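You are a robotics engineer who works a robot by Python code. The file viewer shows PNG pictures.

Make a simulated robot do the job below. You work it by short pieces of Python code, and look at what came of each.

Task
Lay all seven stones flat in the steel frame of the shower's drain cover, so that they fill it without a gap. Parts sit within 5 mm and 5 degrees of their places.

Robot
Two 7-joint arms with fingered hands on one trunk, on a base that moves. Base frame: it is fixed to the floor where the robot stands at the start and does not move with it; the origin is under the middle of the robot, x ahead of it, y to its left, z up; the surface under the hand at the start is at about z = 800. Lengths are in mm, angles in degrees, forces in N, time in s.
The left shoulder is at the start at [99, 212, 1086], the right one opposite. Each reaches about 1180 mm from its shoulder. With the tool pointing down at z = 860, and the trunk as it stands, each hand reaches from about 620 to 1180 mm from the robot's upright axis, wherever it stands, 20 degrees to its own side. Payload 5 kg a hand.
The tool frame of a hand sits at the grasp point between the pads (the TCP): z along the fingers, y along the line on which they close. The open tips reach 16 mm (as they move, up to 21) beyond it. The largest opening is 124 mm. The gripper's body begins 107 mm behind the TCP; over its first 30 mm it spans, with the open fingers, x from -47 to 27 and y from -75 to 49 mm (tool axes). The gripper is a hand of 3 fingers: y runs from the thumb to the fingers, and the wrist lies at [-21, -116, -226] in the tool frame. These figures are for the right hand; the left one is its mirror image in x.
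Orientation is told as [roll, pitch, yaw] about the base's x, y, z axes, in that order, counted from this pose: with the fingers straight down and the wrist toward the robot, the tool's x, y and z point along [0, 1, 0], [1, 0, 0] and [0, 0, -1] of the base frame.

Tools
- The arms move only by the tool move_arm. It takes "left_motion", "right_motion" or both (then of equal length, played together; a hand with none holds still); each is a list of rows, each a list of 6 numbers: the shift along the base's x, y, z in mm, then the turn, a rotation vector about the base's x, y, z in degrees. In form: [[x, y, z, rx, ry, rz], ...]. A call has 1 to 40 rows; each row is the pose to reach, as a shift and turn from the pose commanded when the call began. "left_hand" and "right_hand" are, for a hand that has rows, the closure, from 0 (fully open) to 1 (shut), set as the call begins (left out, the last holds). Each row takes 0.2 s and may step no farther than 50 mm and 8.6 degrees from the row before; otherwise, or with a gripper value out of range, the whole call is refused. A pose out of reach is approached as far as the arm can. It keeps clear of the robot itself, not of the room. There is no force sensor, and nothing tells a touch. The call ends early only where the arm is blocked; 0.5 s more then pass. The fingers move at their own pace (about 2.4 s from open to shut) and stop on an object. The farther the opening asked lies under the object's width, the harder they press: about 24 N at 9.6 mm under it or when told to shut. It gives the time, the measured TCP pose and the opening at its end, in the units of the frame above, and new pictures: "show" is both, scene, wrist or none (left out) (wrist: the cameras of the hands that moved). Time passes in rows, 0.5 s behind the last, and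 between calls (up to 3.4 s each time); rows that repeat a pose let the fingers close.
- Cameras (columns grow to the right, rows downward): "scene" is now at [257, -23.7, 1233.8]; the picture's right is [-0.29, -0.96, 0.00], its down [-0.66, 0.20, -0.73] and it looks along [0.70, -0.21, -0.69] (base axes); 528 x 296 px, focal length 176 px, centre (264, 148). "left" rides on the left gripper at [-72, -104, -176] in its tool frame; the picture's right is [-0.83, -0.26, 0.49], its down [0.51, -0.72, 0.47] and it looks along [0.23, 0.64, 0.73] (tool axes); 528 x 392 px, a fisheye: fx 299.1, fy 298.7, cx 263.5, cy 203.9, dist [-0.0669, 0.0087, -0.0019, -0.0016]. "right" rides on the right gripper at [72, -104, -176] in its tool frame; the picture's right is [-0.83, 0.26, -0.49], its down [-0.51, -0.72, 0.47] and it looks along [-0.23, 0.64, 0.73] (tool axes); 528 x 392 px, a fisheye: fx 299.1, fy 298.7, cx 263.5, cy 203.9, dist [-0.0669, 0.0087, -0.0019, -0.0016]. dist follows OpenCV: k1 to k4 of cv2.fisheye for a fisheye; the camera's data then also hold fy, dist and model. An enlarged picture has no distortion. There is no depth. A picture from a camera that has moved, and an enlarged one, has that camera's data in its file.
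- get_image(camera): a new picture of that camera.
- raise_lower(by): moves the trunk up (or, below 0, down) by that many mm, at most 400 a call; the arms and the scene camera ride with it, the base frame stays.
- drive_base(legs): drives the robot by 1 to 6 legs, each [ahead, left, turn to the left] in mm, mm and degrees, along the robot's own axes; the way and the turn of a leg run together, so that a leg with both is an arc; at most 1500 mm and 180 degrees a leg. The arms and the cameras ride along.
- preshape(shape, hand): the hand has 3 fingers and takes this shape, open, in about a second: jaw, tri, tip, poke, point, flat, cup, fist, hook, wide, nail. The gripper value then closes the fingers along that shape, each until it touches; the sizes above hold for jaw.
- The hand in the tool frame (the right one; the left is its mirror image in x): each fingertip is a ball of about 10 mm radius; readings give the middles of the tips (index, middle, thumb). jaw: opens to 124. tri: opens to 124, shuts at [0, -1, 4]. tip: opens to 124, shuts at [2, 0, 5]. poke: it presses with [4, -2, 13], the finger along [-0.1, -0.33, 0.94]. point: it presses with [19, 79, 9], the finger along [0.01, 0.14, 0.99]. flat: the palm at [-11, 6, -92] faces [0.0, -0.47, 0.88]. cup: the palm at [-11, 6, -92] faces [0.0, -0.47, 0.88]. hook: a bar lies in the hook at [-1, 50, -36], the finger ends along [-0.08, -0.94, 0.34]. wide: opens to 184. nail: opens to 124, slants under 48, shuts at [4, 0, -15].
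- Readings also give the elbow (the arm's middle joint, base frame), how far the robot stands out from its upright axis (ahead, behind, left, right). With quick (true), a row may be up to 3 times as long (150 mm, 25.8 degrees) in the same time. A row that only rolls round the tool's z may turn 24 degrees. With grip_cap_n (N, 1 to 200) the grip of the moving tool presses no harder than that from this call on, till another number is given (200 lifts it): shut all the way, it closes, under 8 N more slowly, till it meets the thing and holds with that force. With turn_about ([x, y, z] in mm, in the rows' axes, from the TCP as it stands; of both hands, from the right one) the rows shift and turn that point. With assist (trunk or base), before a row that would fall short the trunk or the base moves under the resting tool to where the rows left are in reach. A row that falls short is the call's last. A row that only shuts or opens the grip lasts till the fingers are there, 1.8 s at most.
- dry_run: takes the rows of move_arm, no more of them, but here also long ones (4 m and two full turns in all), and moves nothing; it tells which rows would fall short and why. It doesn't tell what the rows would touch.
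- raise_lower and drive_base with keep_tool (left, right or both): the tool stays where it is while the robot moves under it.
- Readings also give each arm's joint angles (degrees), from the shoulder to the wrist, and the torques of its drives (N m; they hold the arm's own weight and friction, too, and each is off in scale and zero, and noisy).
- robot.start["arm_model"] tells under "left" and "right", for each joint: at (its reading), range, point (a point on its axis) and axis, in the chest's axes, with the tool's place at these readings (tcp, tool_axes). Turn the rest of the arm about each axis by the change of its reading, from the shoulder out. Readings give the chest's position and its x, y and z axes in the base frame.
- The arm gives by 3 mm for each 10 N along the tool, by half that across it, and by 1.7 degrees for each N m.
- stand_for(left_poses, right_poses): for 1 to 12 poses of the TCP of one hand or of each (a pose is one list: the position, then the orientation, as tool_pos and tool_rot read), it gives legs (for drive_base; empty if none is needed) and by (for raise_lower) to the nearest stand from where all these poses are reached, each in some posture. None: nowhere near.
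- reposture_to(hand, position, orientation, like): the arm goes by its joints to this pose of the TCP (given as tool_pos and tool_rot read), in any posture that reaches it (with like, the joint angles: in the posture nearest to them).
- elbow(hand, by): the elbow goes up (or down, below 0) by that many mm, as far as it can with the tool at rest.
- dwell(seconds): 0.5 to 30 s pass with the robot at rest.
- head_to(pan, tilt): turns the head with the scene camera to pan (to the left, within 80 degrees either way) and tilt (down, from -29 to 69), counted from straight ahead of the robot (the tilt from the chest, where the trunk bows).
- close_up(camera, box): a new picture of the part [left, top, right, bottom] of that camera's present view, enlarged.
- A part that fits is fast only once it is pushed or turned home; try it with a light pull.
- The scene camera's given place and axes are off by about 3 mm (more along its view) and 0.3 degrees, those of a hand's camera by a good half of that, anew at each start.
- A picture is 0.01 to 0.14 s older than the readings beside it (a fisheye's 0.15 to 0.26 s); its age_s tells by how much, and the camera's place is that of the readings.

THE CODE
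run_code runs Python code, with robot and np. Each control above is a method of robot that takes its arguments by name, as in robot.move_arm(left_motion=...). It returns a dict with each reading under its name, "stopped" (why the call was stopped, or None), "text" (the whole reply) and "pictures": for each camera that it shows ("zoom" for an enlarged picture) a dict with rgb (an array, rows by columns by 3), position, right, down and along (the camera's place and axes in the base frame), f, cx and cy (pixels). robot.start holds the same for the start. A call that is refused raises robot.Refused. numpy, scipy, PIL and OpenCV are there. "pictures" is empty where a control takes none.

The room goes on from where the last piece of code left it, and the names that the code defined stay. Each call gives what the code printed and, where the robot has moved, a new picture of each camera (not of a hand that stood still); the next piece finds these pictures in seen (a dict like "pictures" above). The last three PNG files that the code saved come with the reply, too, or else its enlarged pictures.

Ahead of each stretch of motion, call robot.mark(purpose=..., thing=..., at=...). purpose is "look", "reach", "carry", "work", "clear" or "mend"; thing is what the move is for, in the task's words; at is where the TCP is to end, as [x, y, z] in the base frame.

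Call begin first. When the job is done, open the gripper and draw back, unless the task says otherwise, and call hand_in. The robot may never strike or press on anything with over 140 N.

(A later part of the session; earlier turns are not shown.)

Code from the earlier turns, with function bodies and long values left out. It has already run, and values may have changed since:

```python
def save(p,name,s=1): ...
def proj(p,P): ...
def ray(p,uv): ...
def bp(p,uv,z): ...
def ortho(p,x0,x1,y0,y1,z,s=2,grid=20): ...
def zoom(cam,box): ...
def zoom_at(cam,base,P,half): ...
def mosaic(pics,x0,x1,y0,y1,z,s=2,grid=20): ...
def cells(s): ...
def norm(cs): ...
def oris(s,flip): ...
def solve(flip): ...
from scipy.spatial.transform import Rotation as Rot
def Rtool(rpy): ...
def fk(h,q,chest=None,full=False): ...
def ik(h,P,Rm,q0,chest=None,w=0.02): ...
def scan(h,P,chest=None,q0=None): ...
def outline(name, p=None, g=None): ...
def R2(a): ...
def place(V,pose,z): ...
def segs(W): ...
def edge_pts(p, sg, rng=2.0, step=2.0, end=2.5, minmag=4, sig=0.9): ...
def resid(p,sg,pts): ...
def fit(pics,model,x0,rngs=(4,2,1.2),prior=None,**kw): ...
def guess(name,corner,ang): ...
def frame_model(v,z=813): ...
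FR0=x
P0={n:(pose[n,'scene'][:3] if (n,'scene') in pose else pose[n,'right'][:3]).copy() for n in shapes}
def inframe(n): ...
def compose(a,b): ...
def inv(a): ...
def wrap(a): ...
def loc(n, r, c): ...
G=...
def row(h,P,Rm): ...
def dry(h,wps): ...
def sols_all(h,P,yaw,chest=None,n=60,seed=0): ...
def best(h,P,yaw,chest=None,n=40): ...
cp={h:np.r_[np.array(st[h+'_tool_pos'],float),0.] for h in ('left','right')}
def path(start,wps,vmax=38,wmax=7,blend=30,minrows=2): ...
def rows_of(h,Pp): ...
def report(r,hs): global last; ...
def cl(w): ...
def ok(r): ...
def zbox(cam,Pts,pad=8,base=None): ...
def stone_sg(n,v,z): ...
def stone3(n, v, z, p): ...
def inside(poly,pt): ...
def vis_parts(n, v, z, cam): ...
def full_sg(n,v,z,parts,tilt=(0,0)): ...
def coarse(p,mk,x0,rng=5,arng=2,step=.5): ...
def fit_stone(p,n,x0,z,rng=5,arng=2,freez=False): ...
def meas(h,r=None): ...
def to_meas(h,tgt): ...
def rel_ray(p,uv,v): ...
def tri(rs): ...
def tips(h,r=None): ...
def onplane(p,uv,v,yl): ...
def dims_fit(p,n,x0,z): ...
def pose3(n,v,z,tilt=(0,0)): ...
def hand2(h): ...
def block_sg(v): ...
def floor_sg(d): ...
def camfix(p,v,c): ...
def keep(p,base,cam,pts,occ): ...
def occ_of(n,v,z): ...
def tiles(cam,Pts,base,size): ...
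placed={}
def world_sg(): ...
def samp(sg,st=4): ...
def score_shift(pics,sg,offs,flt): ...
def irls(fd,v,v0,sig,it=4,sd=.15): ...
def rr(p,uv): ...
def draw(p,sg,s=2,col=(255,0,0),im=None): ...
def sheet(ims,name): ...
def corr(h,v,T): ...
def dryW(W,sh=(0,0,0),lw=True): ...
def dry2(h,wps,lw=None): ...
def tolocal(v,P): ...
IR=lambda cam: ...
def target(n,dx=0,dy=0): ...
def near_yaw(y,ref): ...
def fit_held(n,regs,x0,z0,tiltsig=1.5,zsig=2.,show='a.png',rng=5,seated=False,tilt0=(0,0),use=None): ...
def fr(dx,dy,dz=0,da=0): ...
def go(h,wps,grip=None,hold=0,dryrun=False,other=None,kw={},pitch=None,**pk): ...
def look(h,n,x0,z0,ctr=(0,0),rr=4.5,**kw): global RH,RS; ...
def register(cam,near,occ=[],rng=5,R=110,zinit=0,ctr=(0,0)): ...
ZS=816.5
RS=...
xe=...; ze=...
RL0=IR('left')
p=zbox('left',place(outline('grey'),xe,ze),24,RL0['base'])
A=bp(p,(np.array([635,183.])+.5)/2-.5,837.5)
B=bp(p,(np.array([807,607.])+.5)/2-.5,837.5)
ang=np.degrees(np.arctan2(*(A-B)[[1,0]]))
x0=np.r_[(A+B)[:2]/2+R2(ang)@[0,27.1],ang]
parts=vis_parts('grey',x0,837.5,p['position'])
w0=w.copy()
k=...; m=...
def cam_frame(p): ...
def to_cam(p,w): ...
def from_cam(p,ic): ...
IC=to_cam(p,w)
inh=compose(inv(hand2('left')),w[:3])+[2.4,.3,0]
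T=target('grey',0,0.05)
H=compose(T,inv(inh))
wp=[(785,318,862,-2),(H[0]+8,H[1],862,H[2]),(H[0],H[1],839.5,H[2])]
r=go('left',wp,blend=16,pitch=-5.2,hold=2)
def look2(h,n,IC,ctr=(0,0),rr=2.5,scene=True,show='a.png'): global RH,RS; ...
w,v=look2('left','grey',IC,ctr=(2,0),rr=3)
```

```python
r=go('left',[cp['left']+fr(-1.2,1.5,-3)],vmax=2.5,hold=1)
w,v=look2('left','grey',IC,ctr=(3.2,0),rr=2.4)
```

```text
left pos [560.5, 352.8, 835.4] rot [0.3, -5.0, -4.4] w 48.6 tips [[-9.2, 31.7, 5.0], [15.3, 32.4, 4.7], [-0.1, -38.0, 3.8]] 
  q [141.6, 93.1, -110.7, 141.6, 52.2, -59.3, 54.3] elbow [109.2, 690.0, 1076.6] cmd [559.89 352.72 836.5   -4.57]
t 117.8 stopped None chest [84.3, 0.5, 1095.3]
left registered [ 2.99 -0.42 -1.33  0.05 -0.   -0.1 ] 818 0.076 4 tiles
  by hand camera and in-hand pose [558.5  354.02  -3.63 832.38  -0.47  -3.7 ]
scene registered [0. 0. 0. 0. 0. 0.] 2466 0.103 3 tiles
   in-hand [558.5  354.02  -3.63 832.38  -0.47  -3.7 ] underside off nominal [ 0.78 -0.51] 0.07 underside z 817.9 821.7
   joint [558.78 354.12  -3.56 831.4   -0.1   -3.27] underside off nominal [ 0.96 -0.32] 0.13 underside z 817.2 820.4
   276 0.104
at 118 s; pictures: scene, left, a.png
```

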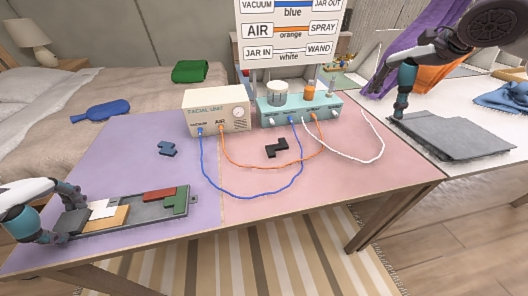

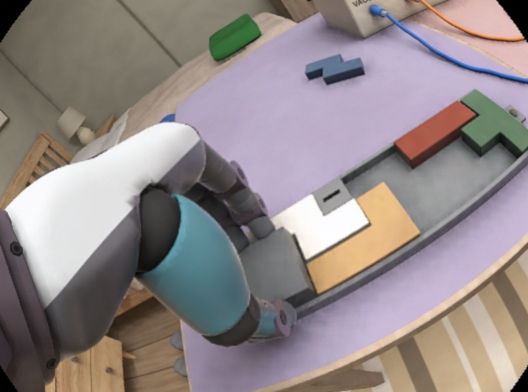

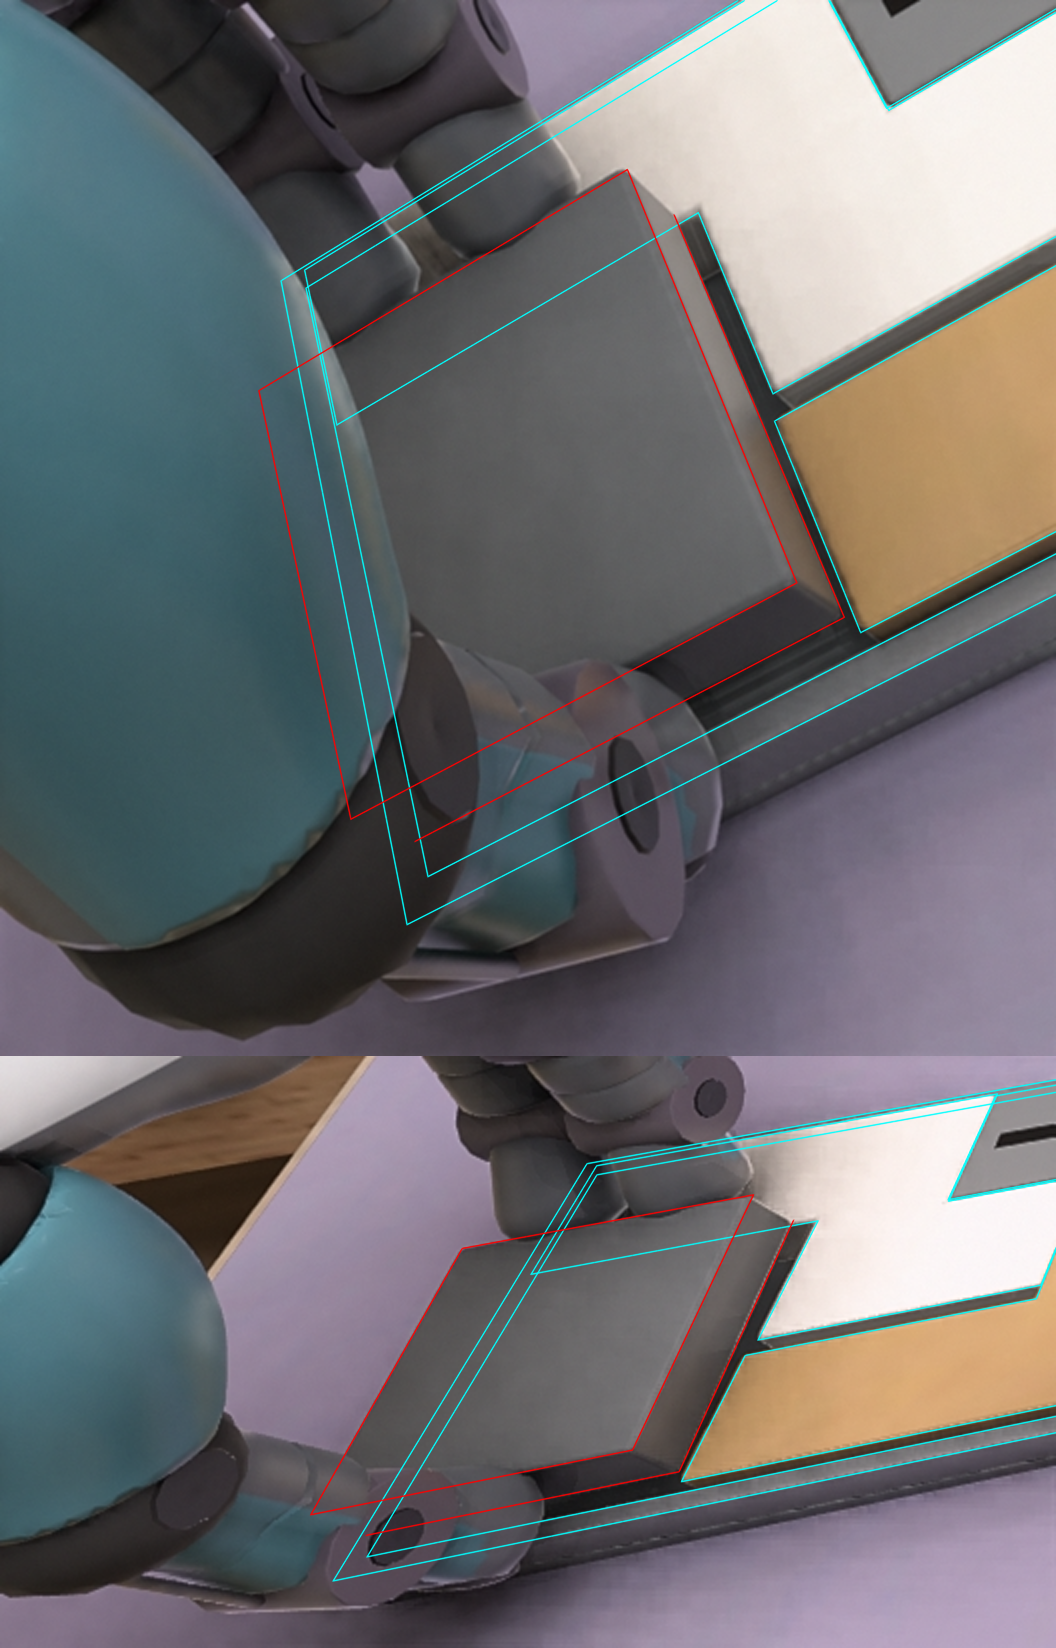

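```python
r=go('left',[cp['left']+fr(-.6,.4,-5.6)],vmax=2.5,hold=1)
w,v=look2('left','grey',IC,ctr=(3.2,0),rr=2.4)
```

```text
left pos [560.2, 352.3, 831.5] rot [0.3, -5.1, -4.4] w 48.6 tips [[-9.2, 31.7, 5.0], [15.3, 32.4, 4.7], [-0.1, -38.0, 3.8]] 
  q [141.1, 93.4, -110.9, 141.6, 51.4, -58.7, 54.5] elbow [109.0, 691.3, 1072.2] cmd [559.32 353.16 830.9   -4.57]
t 119.1 stopped None chest [84.2, 0.4, 1095.4]
left registered [ 3.23 -1.09 -2.93  0.04  0.09 -0.22] 825 0.082 4 tiles
  by hand camera and in-hand pose [557.87 355.35  -3.69 827.13  -0.48  -3.73]
scene registered [0. 0. 0. 0. 0. 0.] 2409 0.098 3 tiles
   in-hand [557.87 355.35  -3.69 827.13  -0.48  -3.73] underside off nominal [0.07 0.78] -0.0 underside z 812.7 816.5
   joint [557.49 355.19  -3.66 827.41   0.    -3.14] underside off nominal [-0.43  0.69] 0.04 underside z 813.2 816.4
   267 0.152
at 119 s; pictures: scene, left, a.png
```

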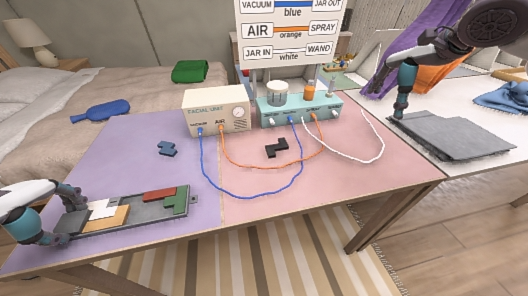

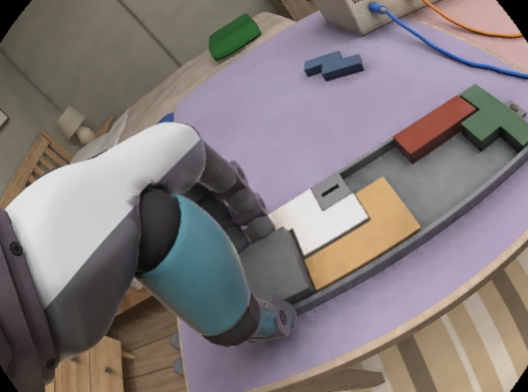

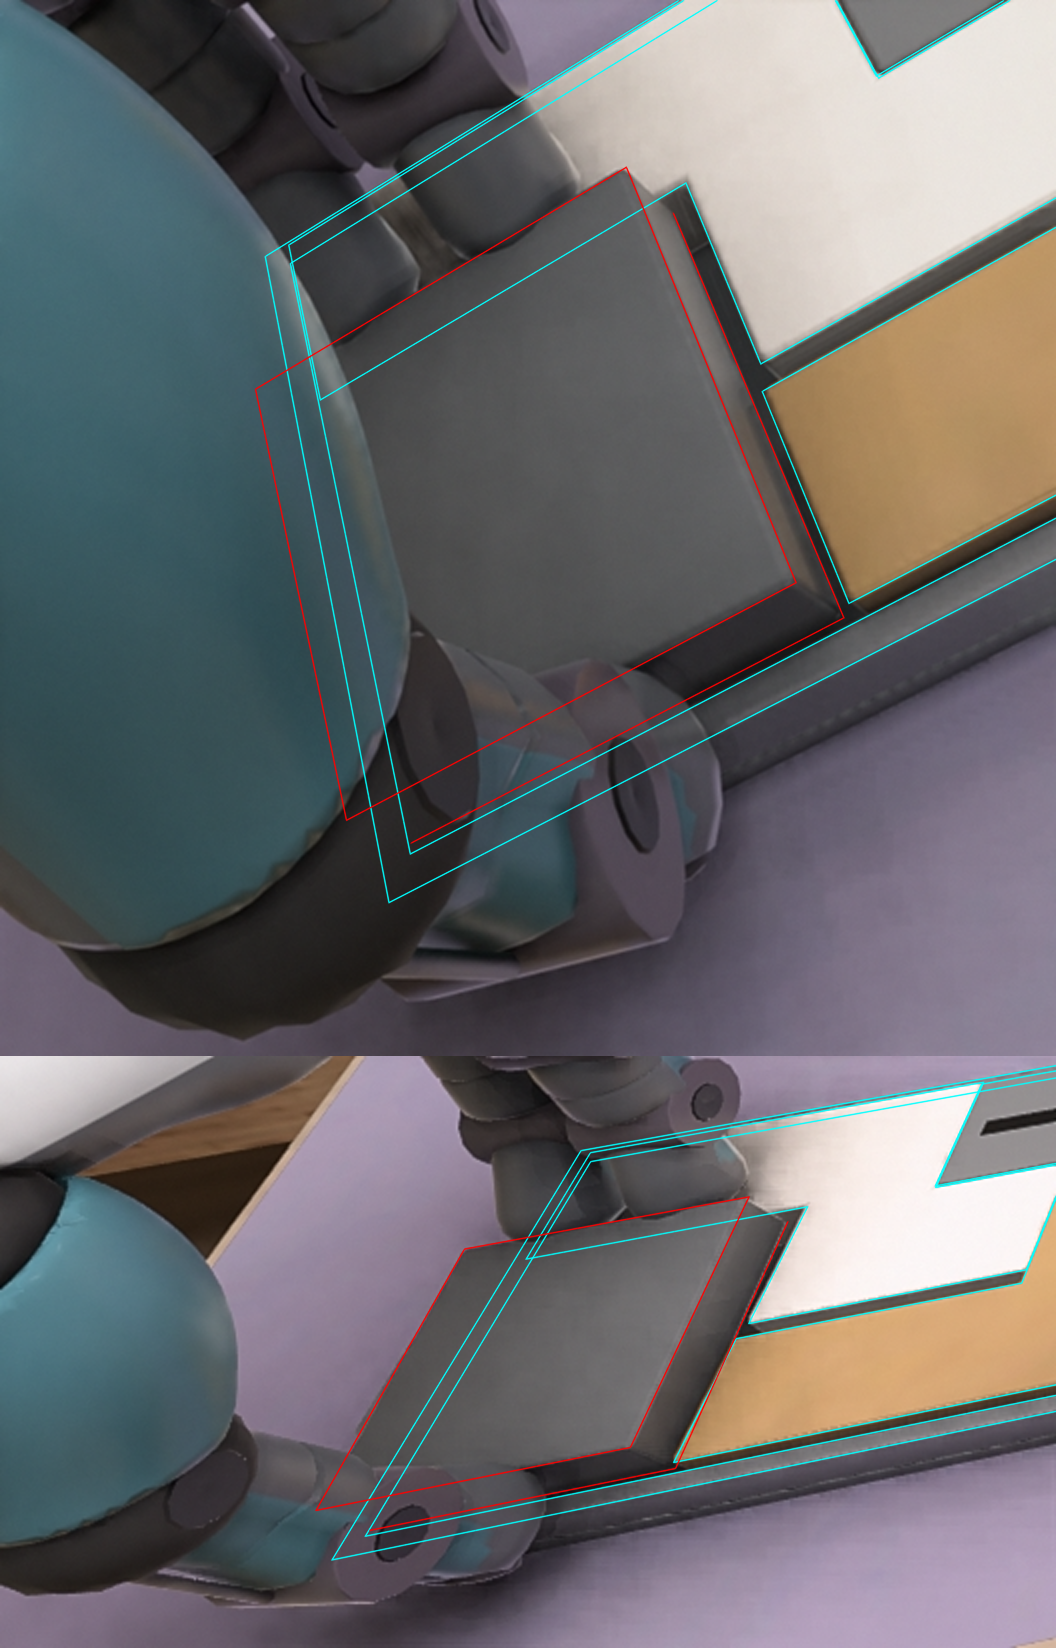

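```python
r=go('left',[cp['left']+fr(.1,-.7,-1.3)],vmax=2,hold=1,pitch=-6.2)
w,v=look2('left','grey',IC,ctr=(3.2,-.5),rr=2.4)
```

```text
left pos [558.3, 354.1, 830.9] rot [0.1, -6.4, -4.3] w 48.6 tips [[-9.2, 31.7, 5.0], [15.3, 32.4, 4.7], [-0.1, -38.0, 3.8]] 
  q [140.7, 93.8, -111.2, 142.0, 49.6, -57.7, 55.3] elbow [102.8, 693.1, 1073.5] cmd [559.38 352.45 829.6   -4.57]
t 120.0 stopped None chest [84.0, 0.3, 1095.4]
left registered [ 2.48 -0.01 -1.6   0.03  0.05 -0.17] 922 0.083 5 tiles
  by hand camera and in-hand pose [557.77 354.87  -3.64 826.32  -0.68  -4.89]
scene registered [ 0.  0.  0.  0. -0.  0.] 2378 0.107 3 tiles
   in-hand [557.77 354.87  -3.64 826.32  -0.68  -4.89] underside off nominal [0.26 0.27] 0.05 underside z 811.3 816.3
   joint [557.36 354.72  -3.34 826.3   -0.34  -4.56] underside off nominal [-0.22  0.16] 0.36 underside z 811.5 815.9
   272 0.172
at 120 s; pictures: scene, a.png
```

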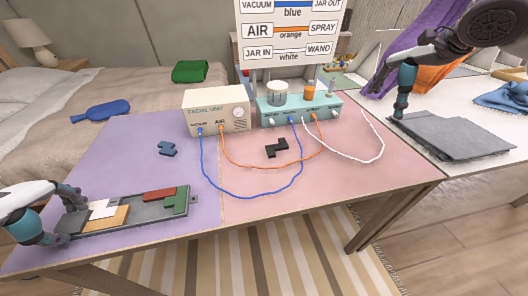

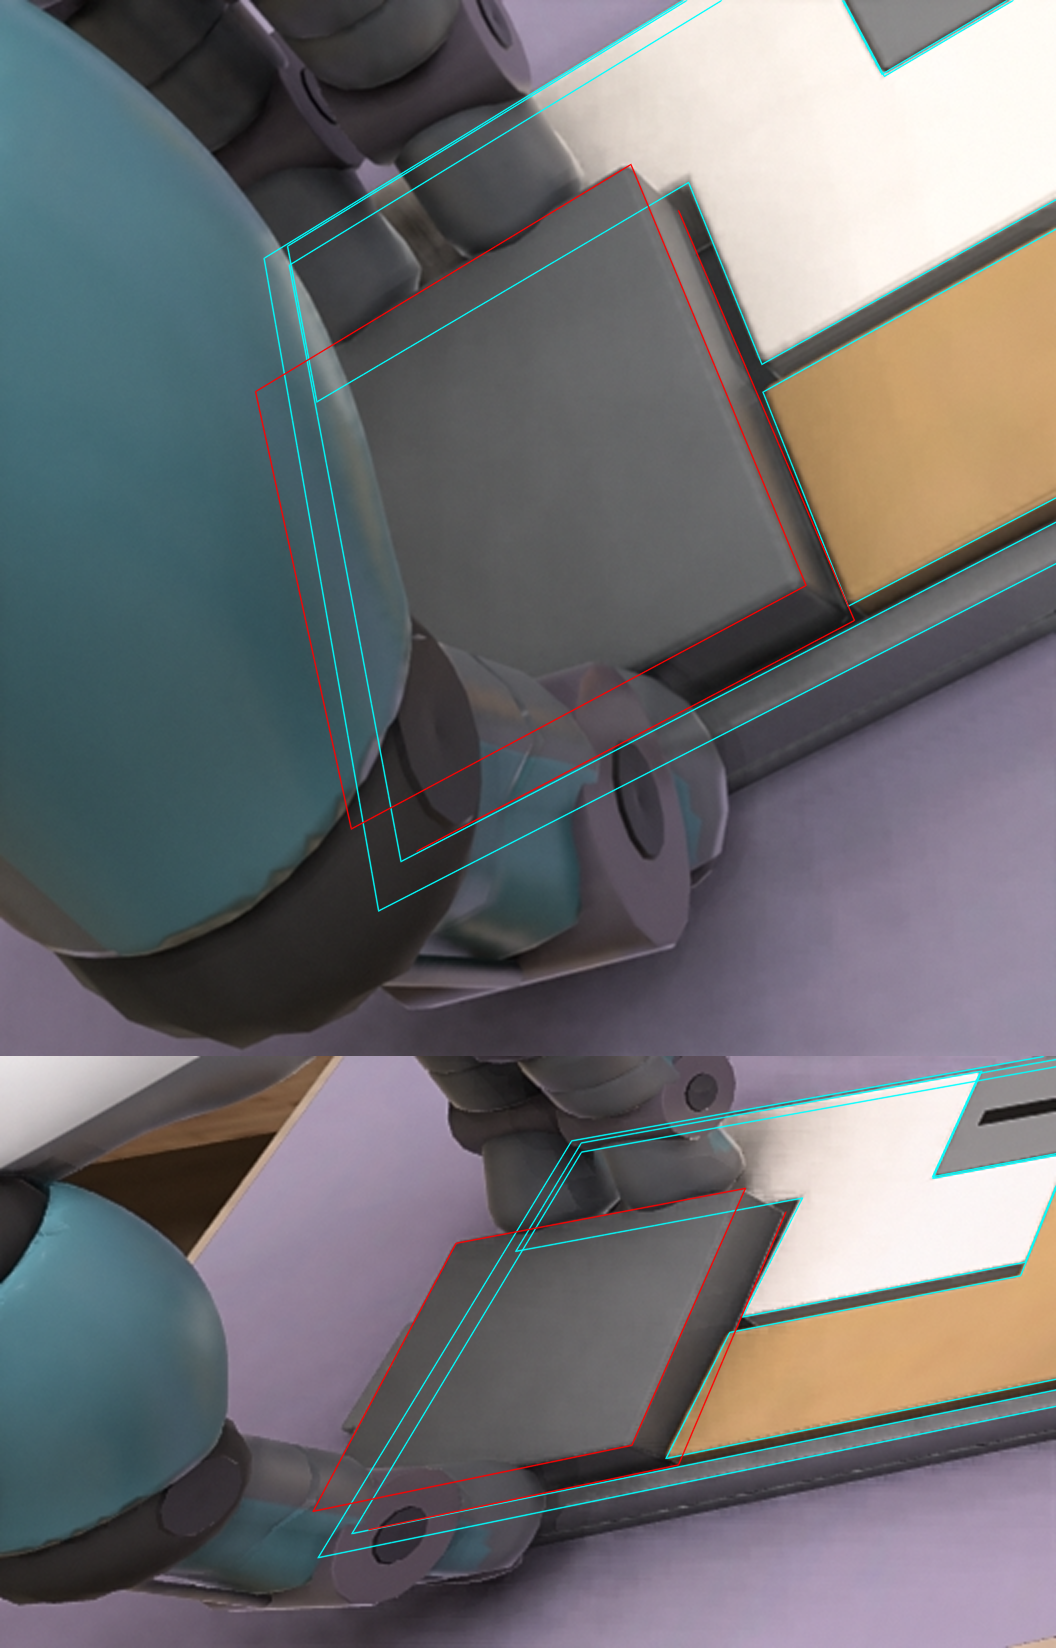

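```python
robot.mark(purpose='clear',thing='grey square stone',at=[570,350,870])
r=go('left',[],grip=cl(64),hold=3)
v=look('left','grey',target('grey'),ZS,ctr=(3,-.5),rr=2.2,rng=2.4,zsig=1.5,seated=True)
```

```text
left pos [561.6, 352.4, 829.5] rot [0.1, -6.5, -4.4] w 64.5 tips [[-9.1, 40.8, 5.1], [15.8, 41.5, 5.0], [-0.6, -43.2, 2.9]] 
  q [140.5, 93.7, -111.3, 142.0, 49.3, -57.5, 55.5] elbow [104.2, 690.4, 1070.6] cmd [559.38 352.45 829.6   -4.57]
t 122.1 stopped None chest [84.1, 0.3, 1095.4]
left registered [ 1.62 -0.67 -3.83  0.08  0.02 -0.05] 786 0.095 5 tiles
scene registered [0. 0. 0. 0. 0. 0.] 2398 0.107 3 tiles
   left alone at z0 [560.35 352.16  -5.21] 60 0.21
   scene alone at z0 [560.75 353.2   -5.1 ] 131 0.305
held grey [558.95 351.87  -5.26 818.38   0.47  -1.25] 191 0.197  off nominal (frame axes) [ 0.55 -2.57 -1.57]
at 122 s; pictures: scene, left, a.png
```

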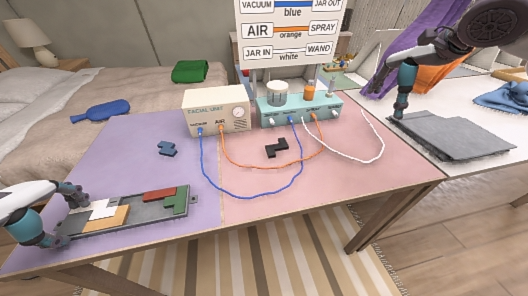

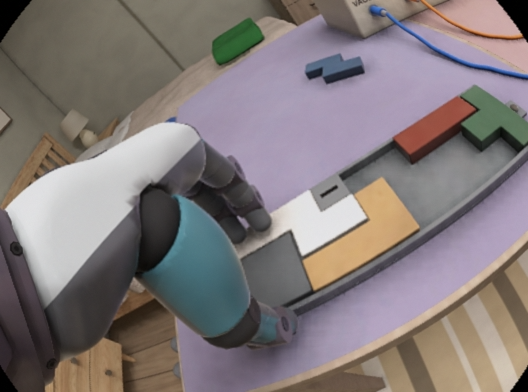

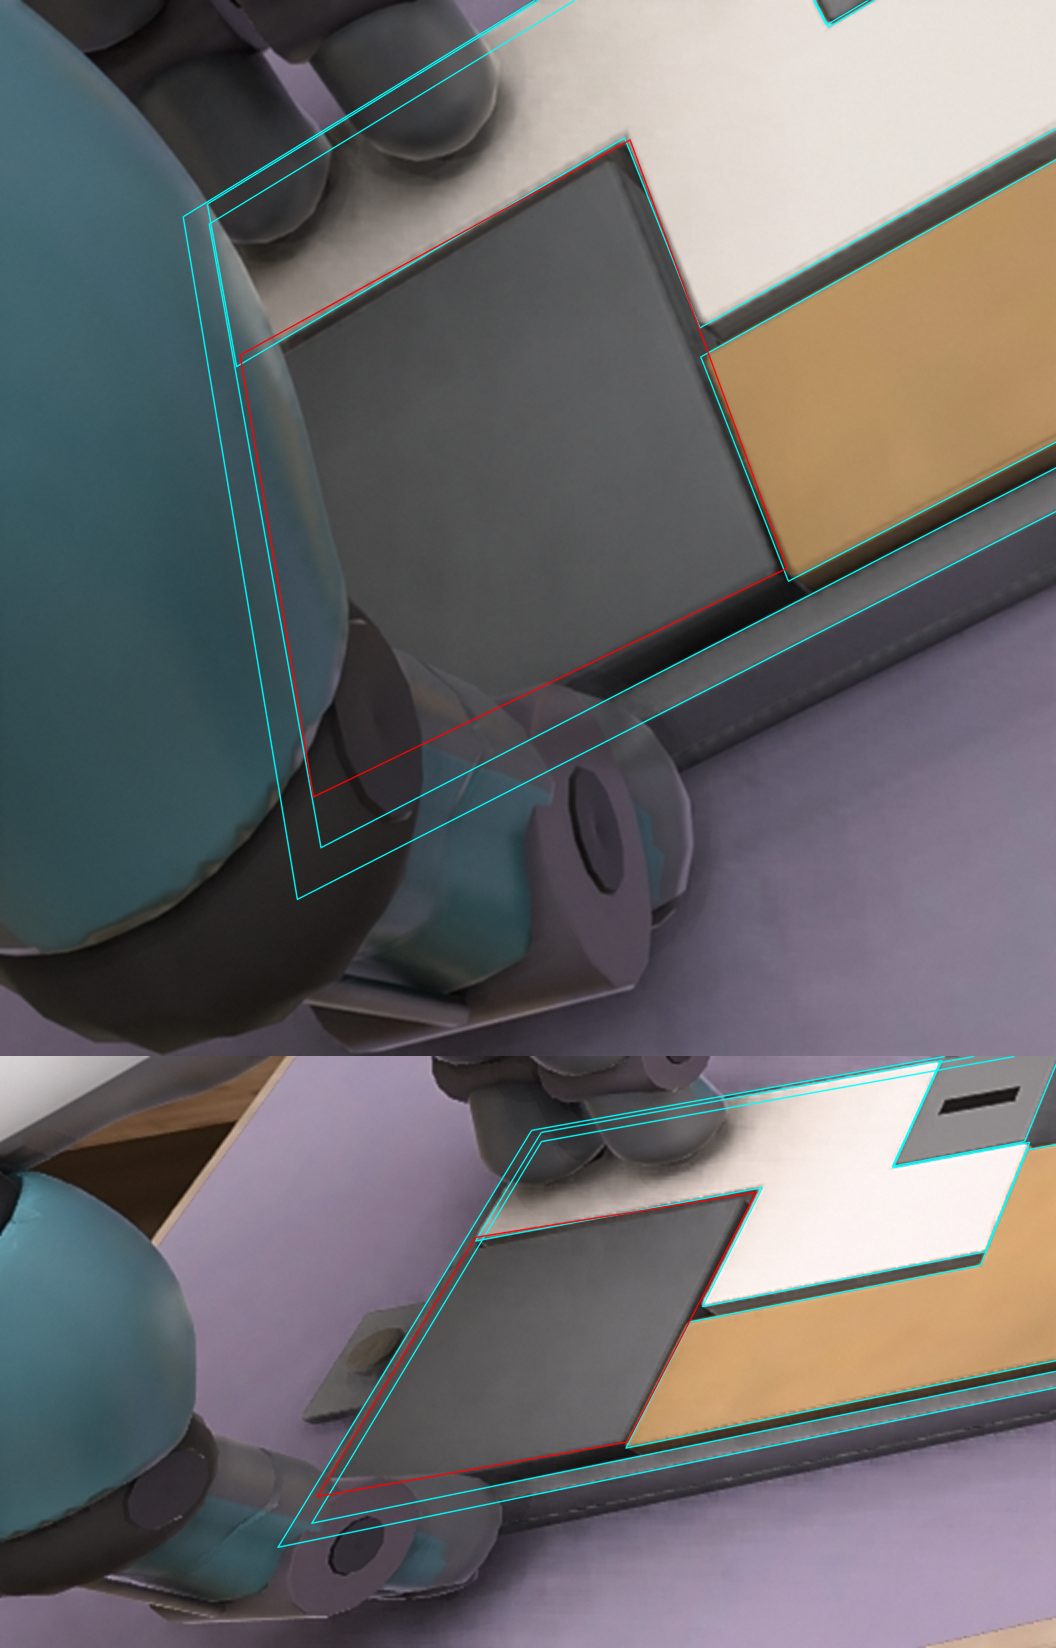

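```python
placed['grey']=target('grey',0,0)
G['black']=np.r_[loc('black',.73,1),-90];a=compose(P0['black'],G['black']);Tk=compose(target('black'),G['black']);print(a,Tk)
G['blue']=np.r_[loc('blue',.5,.75),0];az=compose(P0['blue'],G['blue']);Tz=compose(target('blue'),G['blue']);print(az,Tz)
c=cp['left'].copy()
rp=[(660,-300,905,-65),(a[0],a[1],875,a[2]),(a[0],a[1],850,a[2])];lp=[(720,570,980,-5)]
W=[tuple(p) for p in path(cp['right'],rp,wmax=8)[::3]]+[(a[0],a[1],817,a[2]),(a[0],a[1],865,a[2]),(620,0,870,-50),(Tk[0],Tk[1],860,Tk[2]),(Tk[0],Tk[1],828,Tk[2]),(Tk[0],Tk[1],870,Tk[2]),(az[0],az[1],870,az[2]),(az[0],az[1],817,az[2]),(az[0],az[1],860,az[2]),(Tz[0],Tz[1],860,Tz[2]),(Tz[0]-20,Tz[1],828,Tz[2])]
r=dry2('right',W,[c+[8,0,45,0]]+[lp[0]]*(len(W)-1))
if ok(r):
    r=go('left',[c+[8,0,45,0]],vmax=20,pitch=-1.2)
    robot.mark(purpose='reach',thing='black Z stone',at=[a[0],a[1],817])
    r=go('right',rp,wmax=8,blend=16,grip=cl(95),other=(lp,cl(124)),hold=2,pitch=-.6)
    zr=zbox('right',place(outline('black'),P0['black'],812),24);xr,k,m,sg=fit_stone(zr,'black',P0['black'],812.6,5,2);print(xr,k,m);save(draw(zr,sg),'a.png')
    print([tolocal(xr,t) for t in tips('right')],outline('black'))
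```

```text
[ 689.18 -198.26  -93.18] [564.87 236.01  -3.69]
[789.29 179.73 -31.08] [547.35 180.77  -3.69]
every row is in reach
left pos [569.2, 352.4, 874.1] rot [0.0, -1.3, -4.4] w 64.2 tips [[-9.1, 40.8, 5.1], [15.8, 41.5, 5.0], [-0.6, -43.2, 2.9]] 
  q [143.3, 90.4, -104.9, 139.1, 63.1, -65.0, 50.4] elbow [131.6, 687.4, 1083.5] cmd [567.38 352.45 874.6   -4.57]
t 123.4 stopped None chest [84.0, 0.4, 1095.4]
right pos [689.9, -198.7, 850.6] rot [0.1, -0.7, -93.2] w 95.4 tips [[8.2, 57.2, 5.4], [-14.6, 56.7, 4.4], [0.1, -58.2, 3.6]] 
  q [147.5, 34.3, -118.1, 109.5, -89.4, 105.9, -17.6] elbow [489.6, -455.3, 1219.5] cmd [ 689.18 -198.26  850.    -93.18]
left pos [721.2, 571.6, 979.2] rot [-0.2, -1.1, -4.9] w 116.8 tips [[-8.9, 70.6, 3.9], [16.2, 71.3, 4.3], [0.1, -71.5, 1.2]] 
  q [145.8, 84.4, -96.9, 99.8, 86.7, -64.6, 11.7] elbow [178.0, 683.8, 1109.2] cmd [720. 570. 980.  -5.]
t 126.6 stopped None chest [83.2, -0.1, 1096.5]
[ 682.46 -201.74   -3.03] 191 0.18
[array([ 15.31, -53.85, 845.91]), array([ -7.49, -53.27, 846.87]), array([  7.55,  61.58, 846.29])] [[ 41.15 -14.55]
 [ 13.3  -14.55]
 [ 13.3   41.15]
 [-41.15  41.15]
 [-41.15  14.55]
 [-13.3   14.55]
 [-13.3  -41.15]
 [ 41.15 -41.15]]
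at 127 s; pictures: scene, right, left, a.png
```

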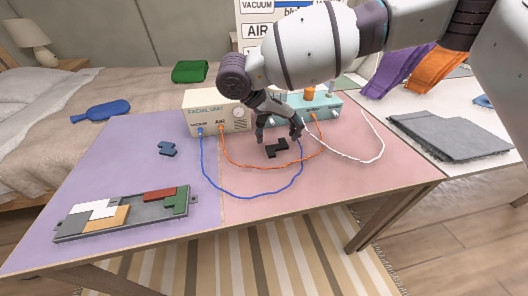

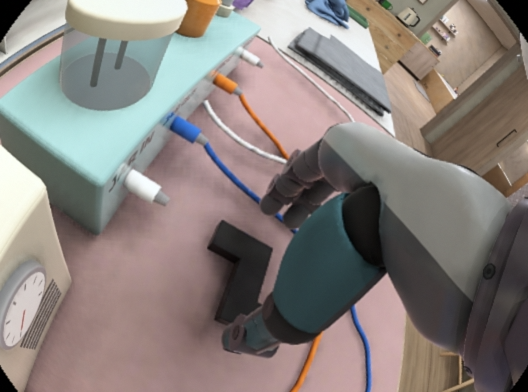

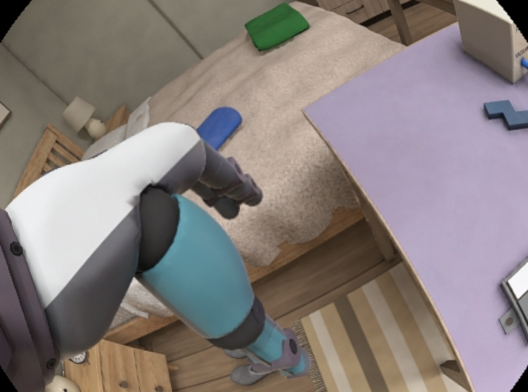

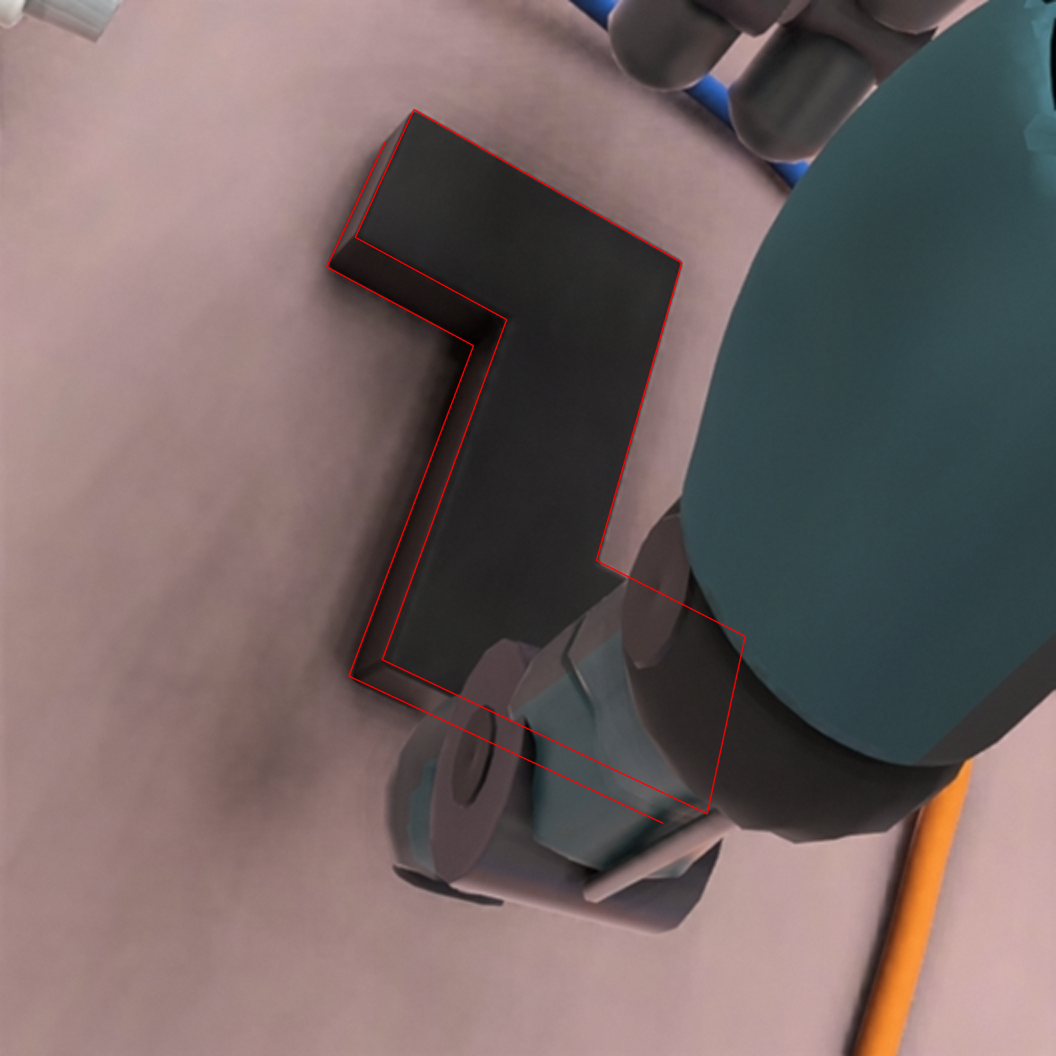

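```python
r=go('right',[cp['right']+[-.3,-2.3,-8,0],np.r_[cp['right'][:2]+[-.3,-2.3],816.6,cp['right'][3]]],vmax=12,hold=1,blend=4)
zr=zbox('right',place(outline('black'),P0['black'],812),28);xr,k,m,sg=fit_stone(zr,'black',xr,812.6,4,2);print(xr,k,m);save(draw(zr,sg),'a.png')
print([tolocal(xr,t) for t in tips('right')]);save(zbox('scene',place(outline('black'),P0['black'],812),18),'b.png',2)
```

```text
right pos [688.7, -201.2, 817.5] rot [0.0, -0.8, -93.2] w 95.4 tips [[8.2, 57.2, 5.4], [-14.6, 56.7, 4.4], [0.1, -58.2, 3.6]] 
  q [144.7, 34.0, -119.4, 109.2, -91.8, 103.8, -16.5] elbow [494.6, -452.9, 1205.1] cmd [ 688.88 -200.56  816.6   -93.18]
t 130.1 stopped None chest [82.1, 0.5, 1100.0]
[ 685.32 -198.82   -4.06] 156 0.24
[array([ 12.59, -59.27, 812.9 ]), array([-10.21, -59.1 , 813.89]), array([  2.76,  56.  , 813.09])]
at 132 s; pictures: scene, right, a.png, b.png
```

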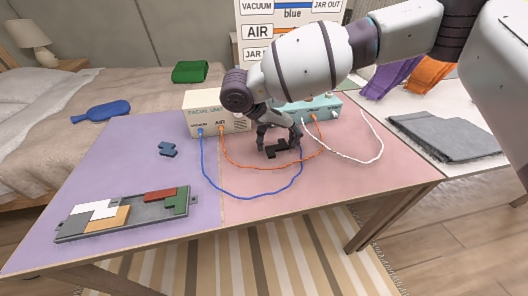

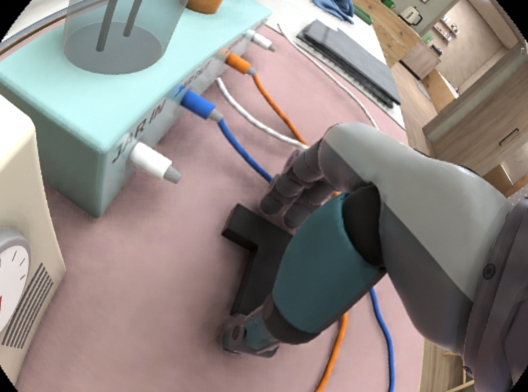

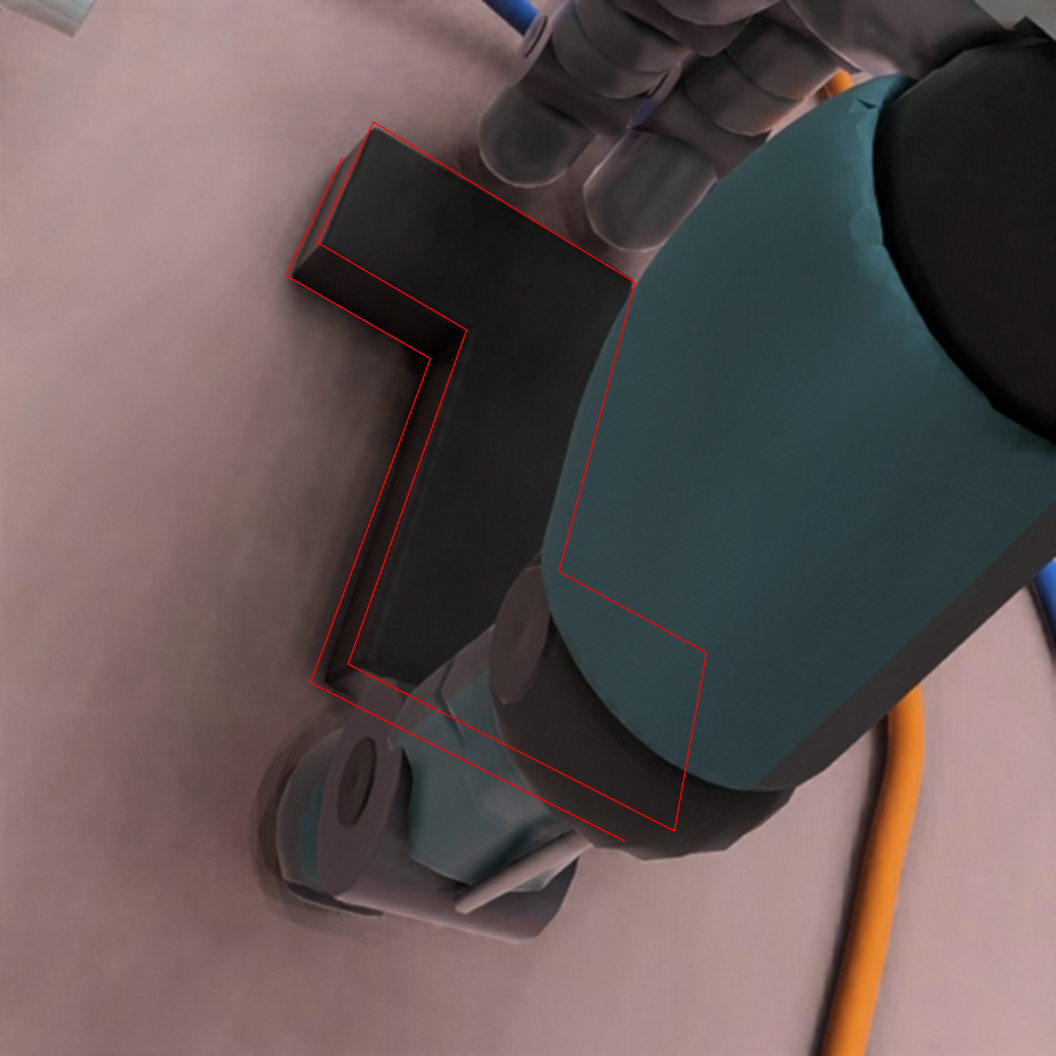

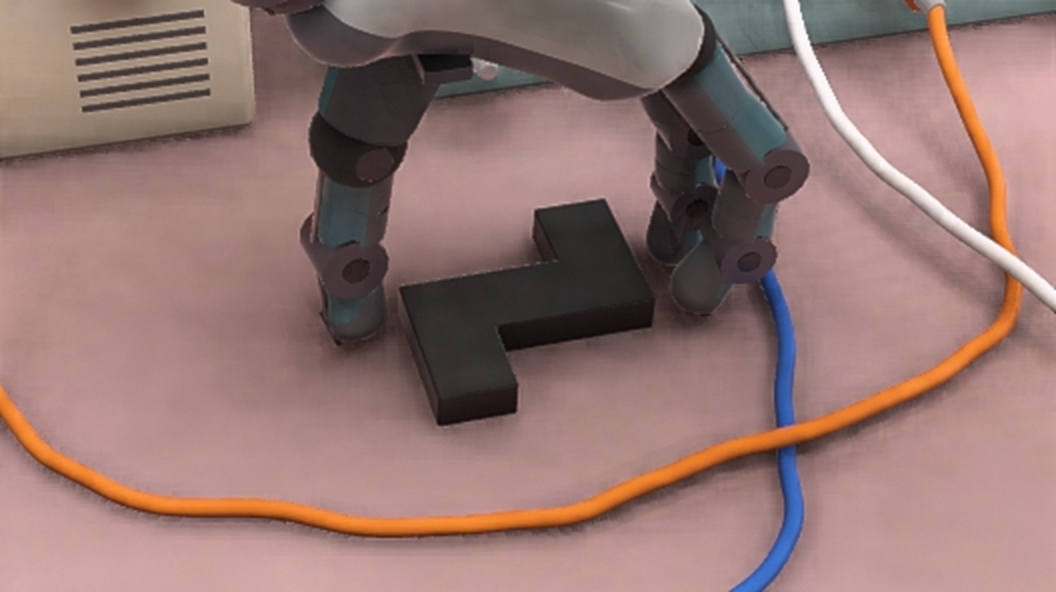

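```python
r=go('right',[cp['right']+[.6,0.3,-.3,0]],grip=cl(68),hold=2,kw=dict(grip_cap_n=14))
if 73<r['right_grip_width']<83:
    robot.mark(purpose='carry',thing='black Z stone',at=[565,236,829])
    g0=meas('right').copy()
    r=go('right',[cp['right']+[0,0,26,0]],vmax=12,hold=2)
    dd=meas('right')-g0;xe=np.array([683,-200,-3.3])+[dd[0],dd[1],0];ze=812.3+dd[2]
    v=fit_held('black',[IR('right')],xe,ze,tiltsig=1.2,zsig=1.2,rng=4);print(xe,ze)
    inh=compose(inv(hand2('right')),v[:3]);print(inh)
    IC=to_cam(robot.get_image(camera='right')['pictures']['right'],v)
    save(zbox('scene',place(outline('black'),xe,ze),16),'b.png',2)
```

```text
right pos [688.7, -201.3, 817.6] rot [0.1, -0.8, -93.1] w 76.7 tips [[9.3, 47.0, 5.4], [-14.7, 47.7, 5.1], [-0.1, -49.8, 3.8]] 
  q [144.7, 33.9, -119.4, 109.2, -91.8, 103.9, -16.5] elbow [494.6, -452.9, 1205.1] cmd [ 689.48 -200.26  816.3   -93.18]
t 135.1 stopped None chest [82.1, 0.5, 1100.0]
right pos [689.0, -200.0, 843.8] rot [0.0, -0.7, -93.1] w 76.7 tips [[9.3, 47.0, 5.4], [-14.7, 47.7, 5.1], [-0.1, -49.8, 3.8]] 
  q [146.4, 34.5, -118.2, 109.6, -90.3, 105.5, -17.4] elbow [492.5, -454.7, 1212.5] cmd [ 689.48 -200.26  842.3   -93.18]
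t 136.8 stopped None chest [82.2, 0.5, 1100.0]
   right alone at z0 [ 681.32 -201.52   -2.21] 124 0.062
held black [ 681.87 -200.93   -2.92  840.04    1.78   -0.09] 124 0.023  off nominal (frame axes) [ 144.9  -420.98  -89.23]
[ 683.3 -198.7   -3.3] 838.4999999999999
[ 1.31 -7.07 90.18]
at 139 s; pictures: scene, right, a.png, b.png
```

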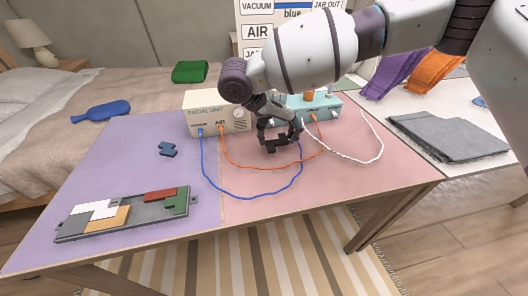

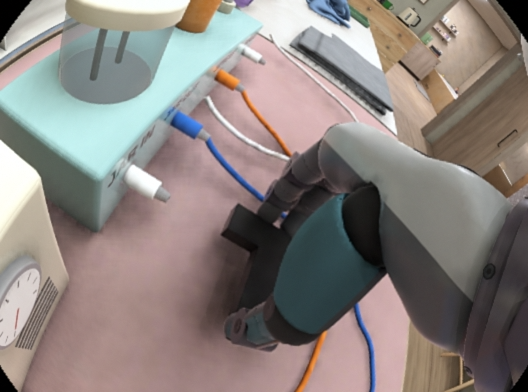

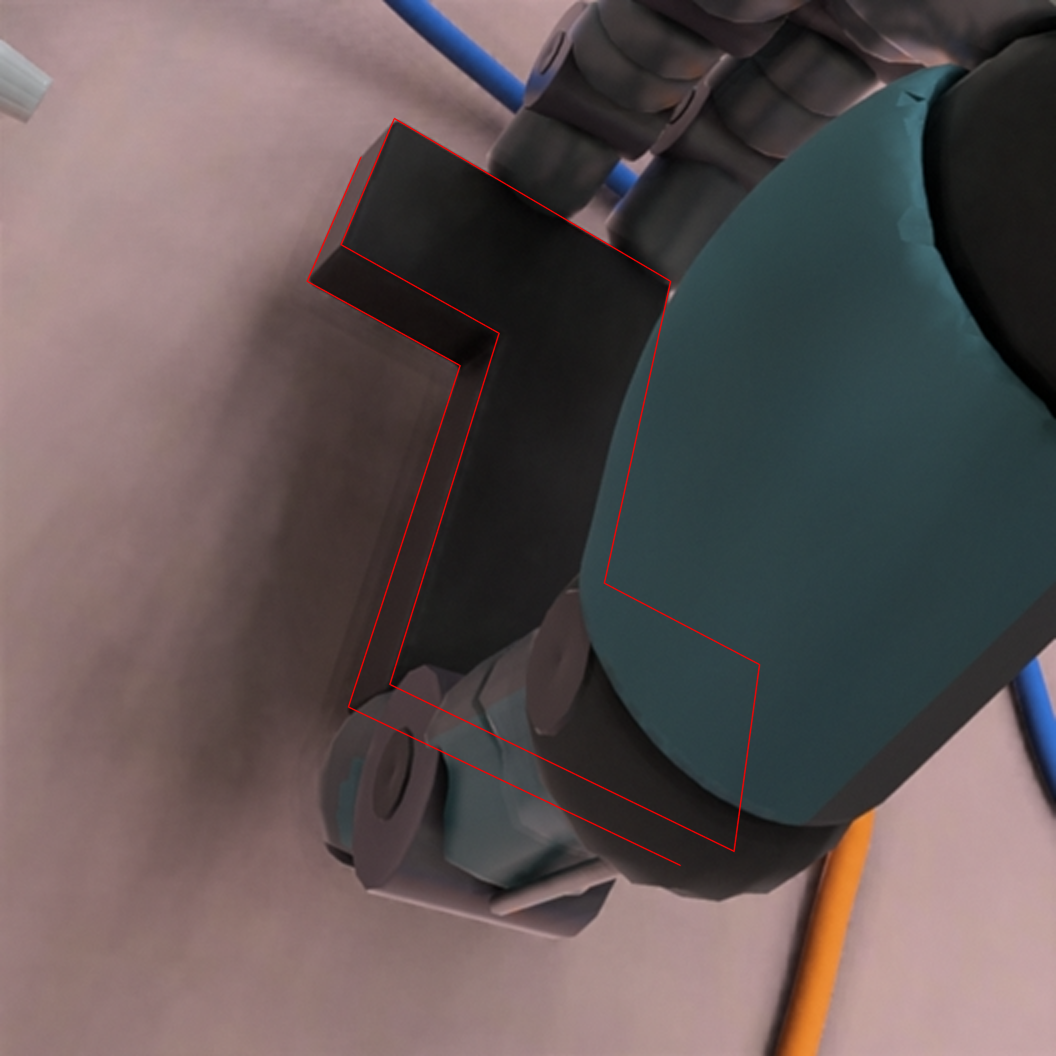

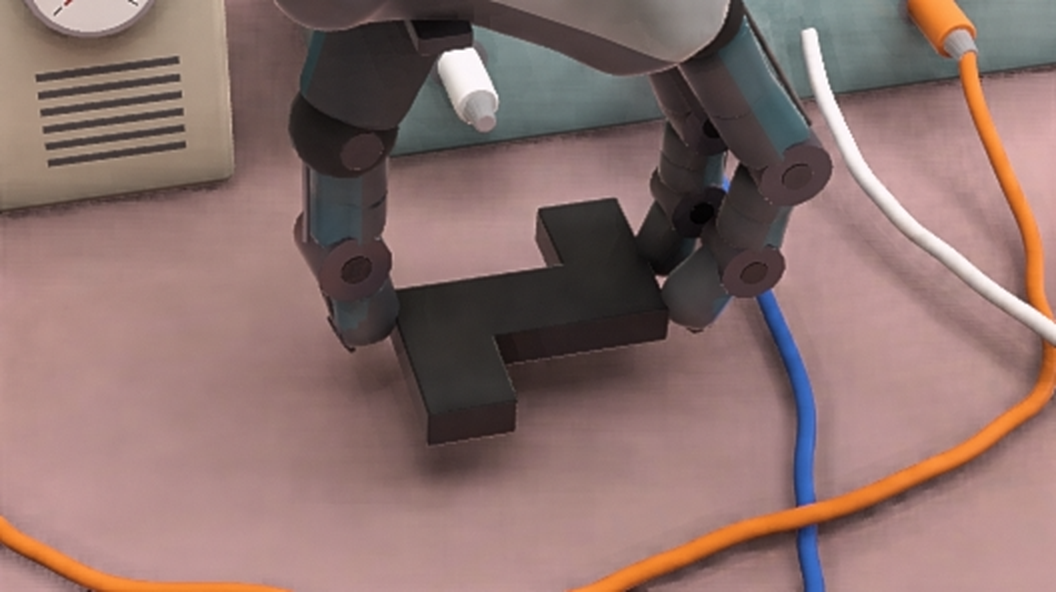

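```python
inh=np.array([0,-7.1,90.3]);T=target('black',-.2,-.1);H=compose(T,inv(inh));H[2]=wrap(H[2]);print(T,H)
wp=[(676,-180,872,-90),(610,30,872,-42),(H[0]+1,H[1]-6,864,H[2]),(H[0],H[1],838.5,H[2])]
if ok(go('right',wp,dryrun=True,blend=20)):
    r=go('right',wp,blend=20,hold=2)
    w,v=look2('right','black',IC,ctr=(-1,-1.5),rr=3)
    v2=fit_held('black',[RH,RS],v[:3],v[3],rng=2,show=None)
```

```text
[564.18 228.42  86.31] [564.68 235.51  -3.99]
17 rows: every row is in reach
right pos [564.7, 234.8, 838.6] rot [-0.1, -0.6, -4.0] w 76.7 tips [[9.3, 47.0, 5.4], [-16.4, 48.8, 5.3], [1.1, -50.5, 4.4]] 
  q [145.5, -0.8, -107.9, 114.9, -112.7, 84.7, -56.9] elbow [553.1, -171.1, 1235.5] cmd [564.68 235.51 838.5   -3.99]
t 144.8 stopped None chest [83.1, 1.3, 1099.2]
right registered [-0.3   0.   -1.34 -0.01  0.06 -0.15] 1109 0.115 6 tiles
  by hand camera and in-hand pose [564.36 228.74  86.03 833.3   -0.16   2.05]
scene registered [ 0. -0. -0. -0. -0.  0.] 1831 0.168 3 tiles
   in-hand [564.36 228.74  86.03 833.3   -0.16   2.05] underside off nominal [-0.49  0.16] -0.28 underside z 819.0 822.4
   joint [563.6  229.06  86.16 833.32   0.44   1.12] underside off nominal [-1.07  0.58] -0.14 underside z 819.8 821.6
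   408 0.185
   right alone at z0 [563.45 228.9   86.27] 128 0.083
   scene alone at z0 [562.94 229.21  86.12] 272 0.2
held black [562.88 229.03  86.09 833.51   0.2    0.12] 392 0.174  off nominal (frame axes) [-1.54  0.43 -0.21]
at 152 s; pictures: scene, right, a.png
```

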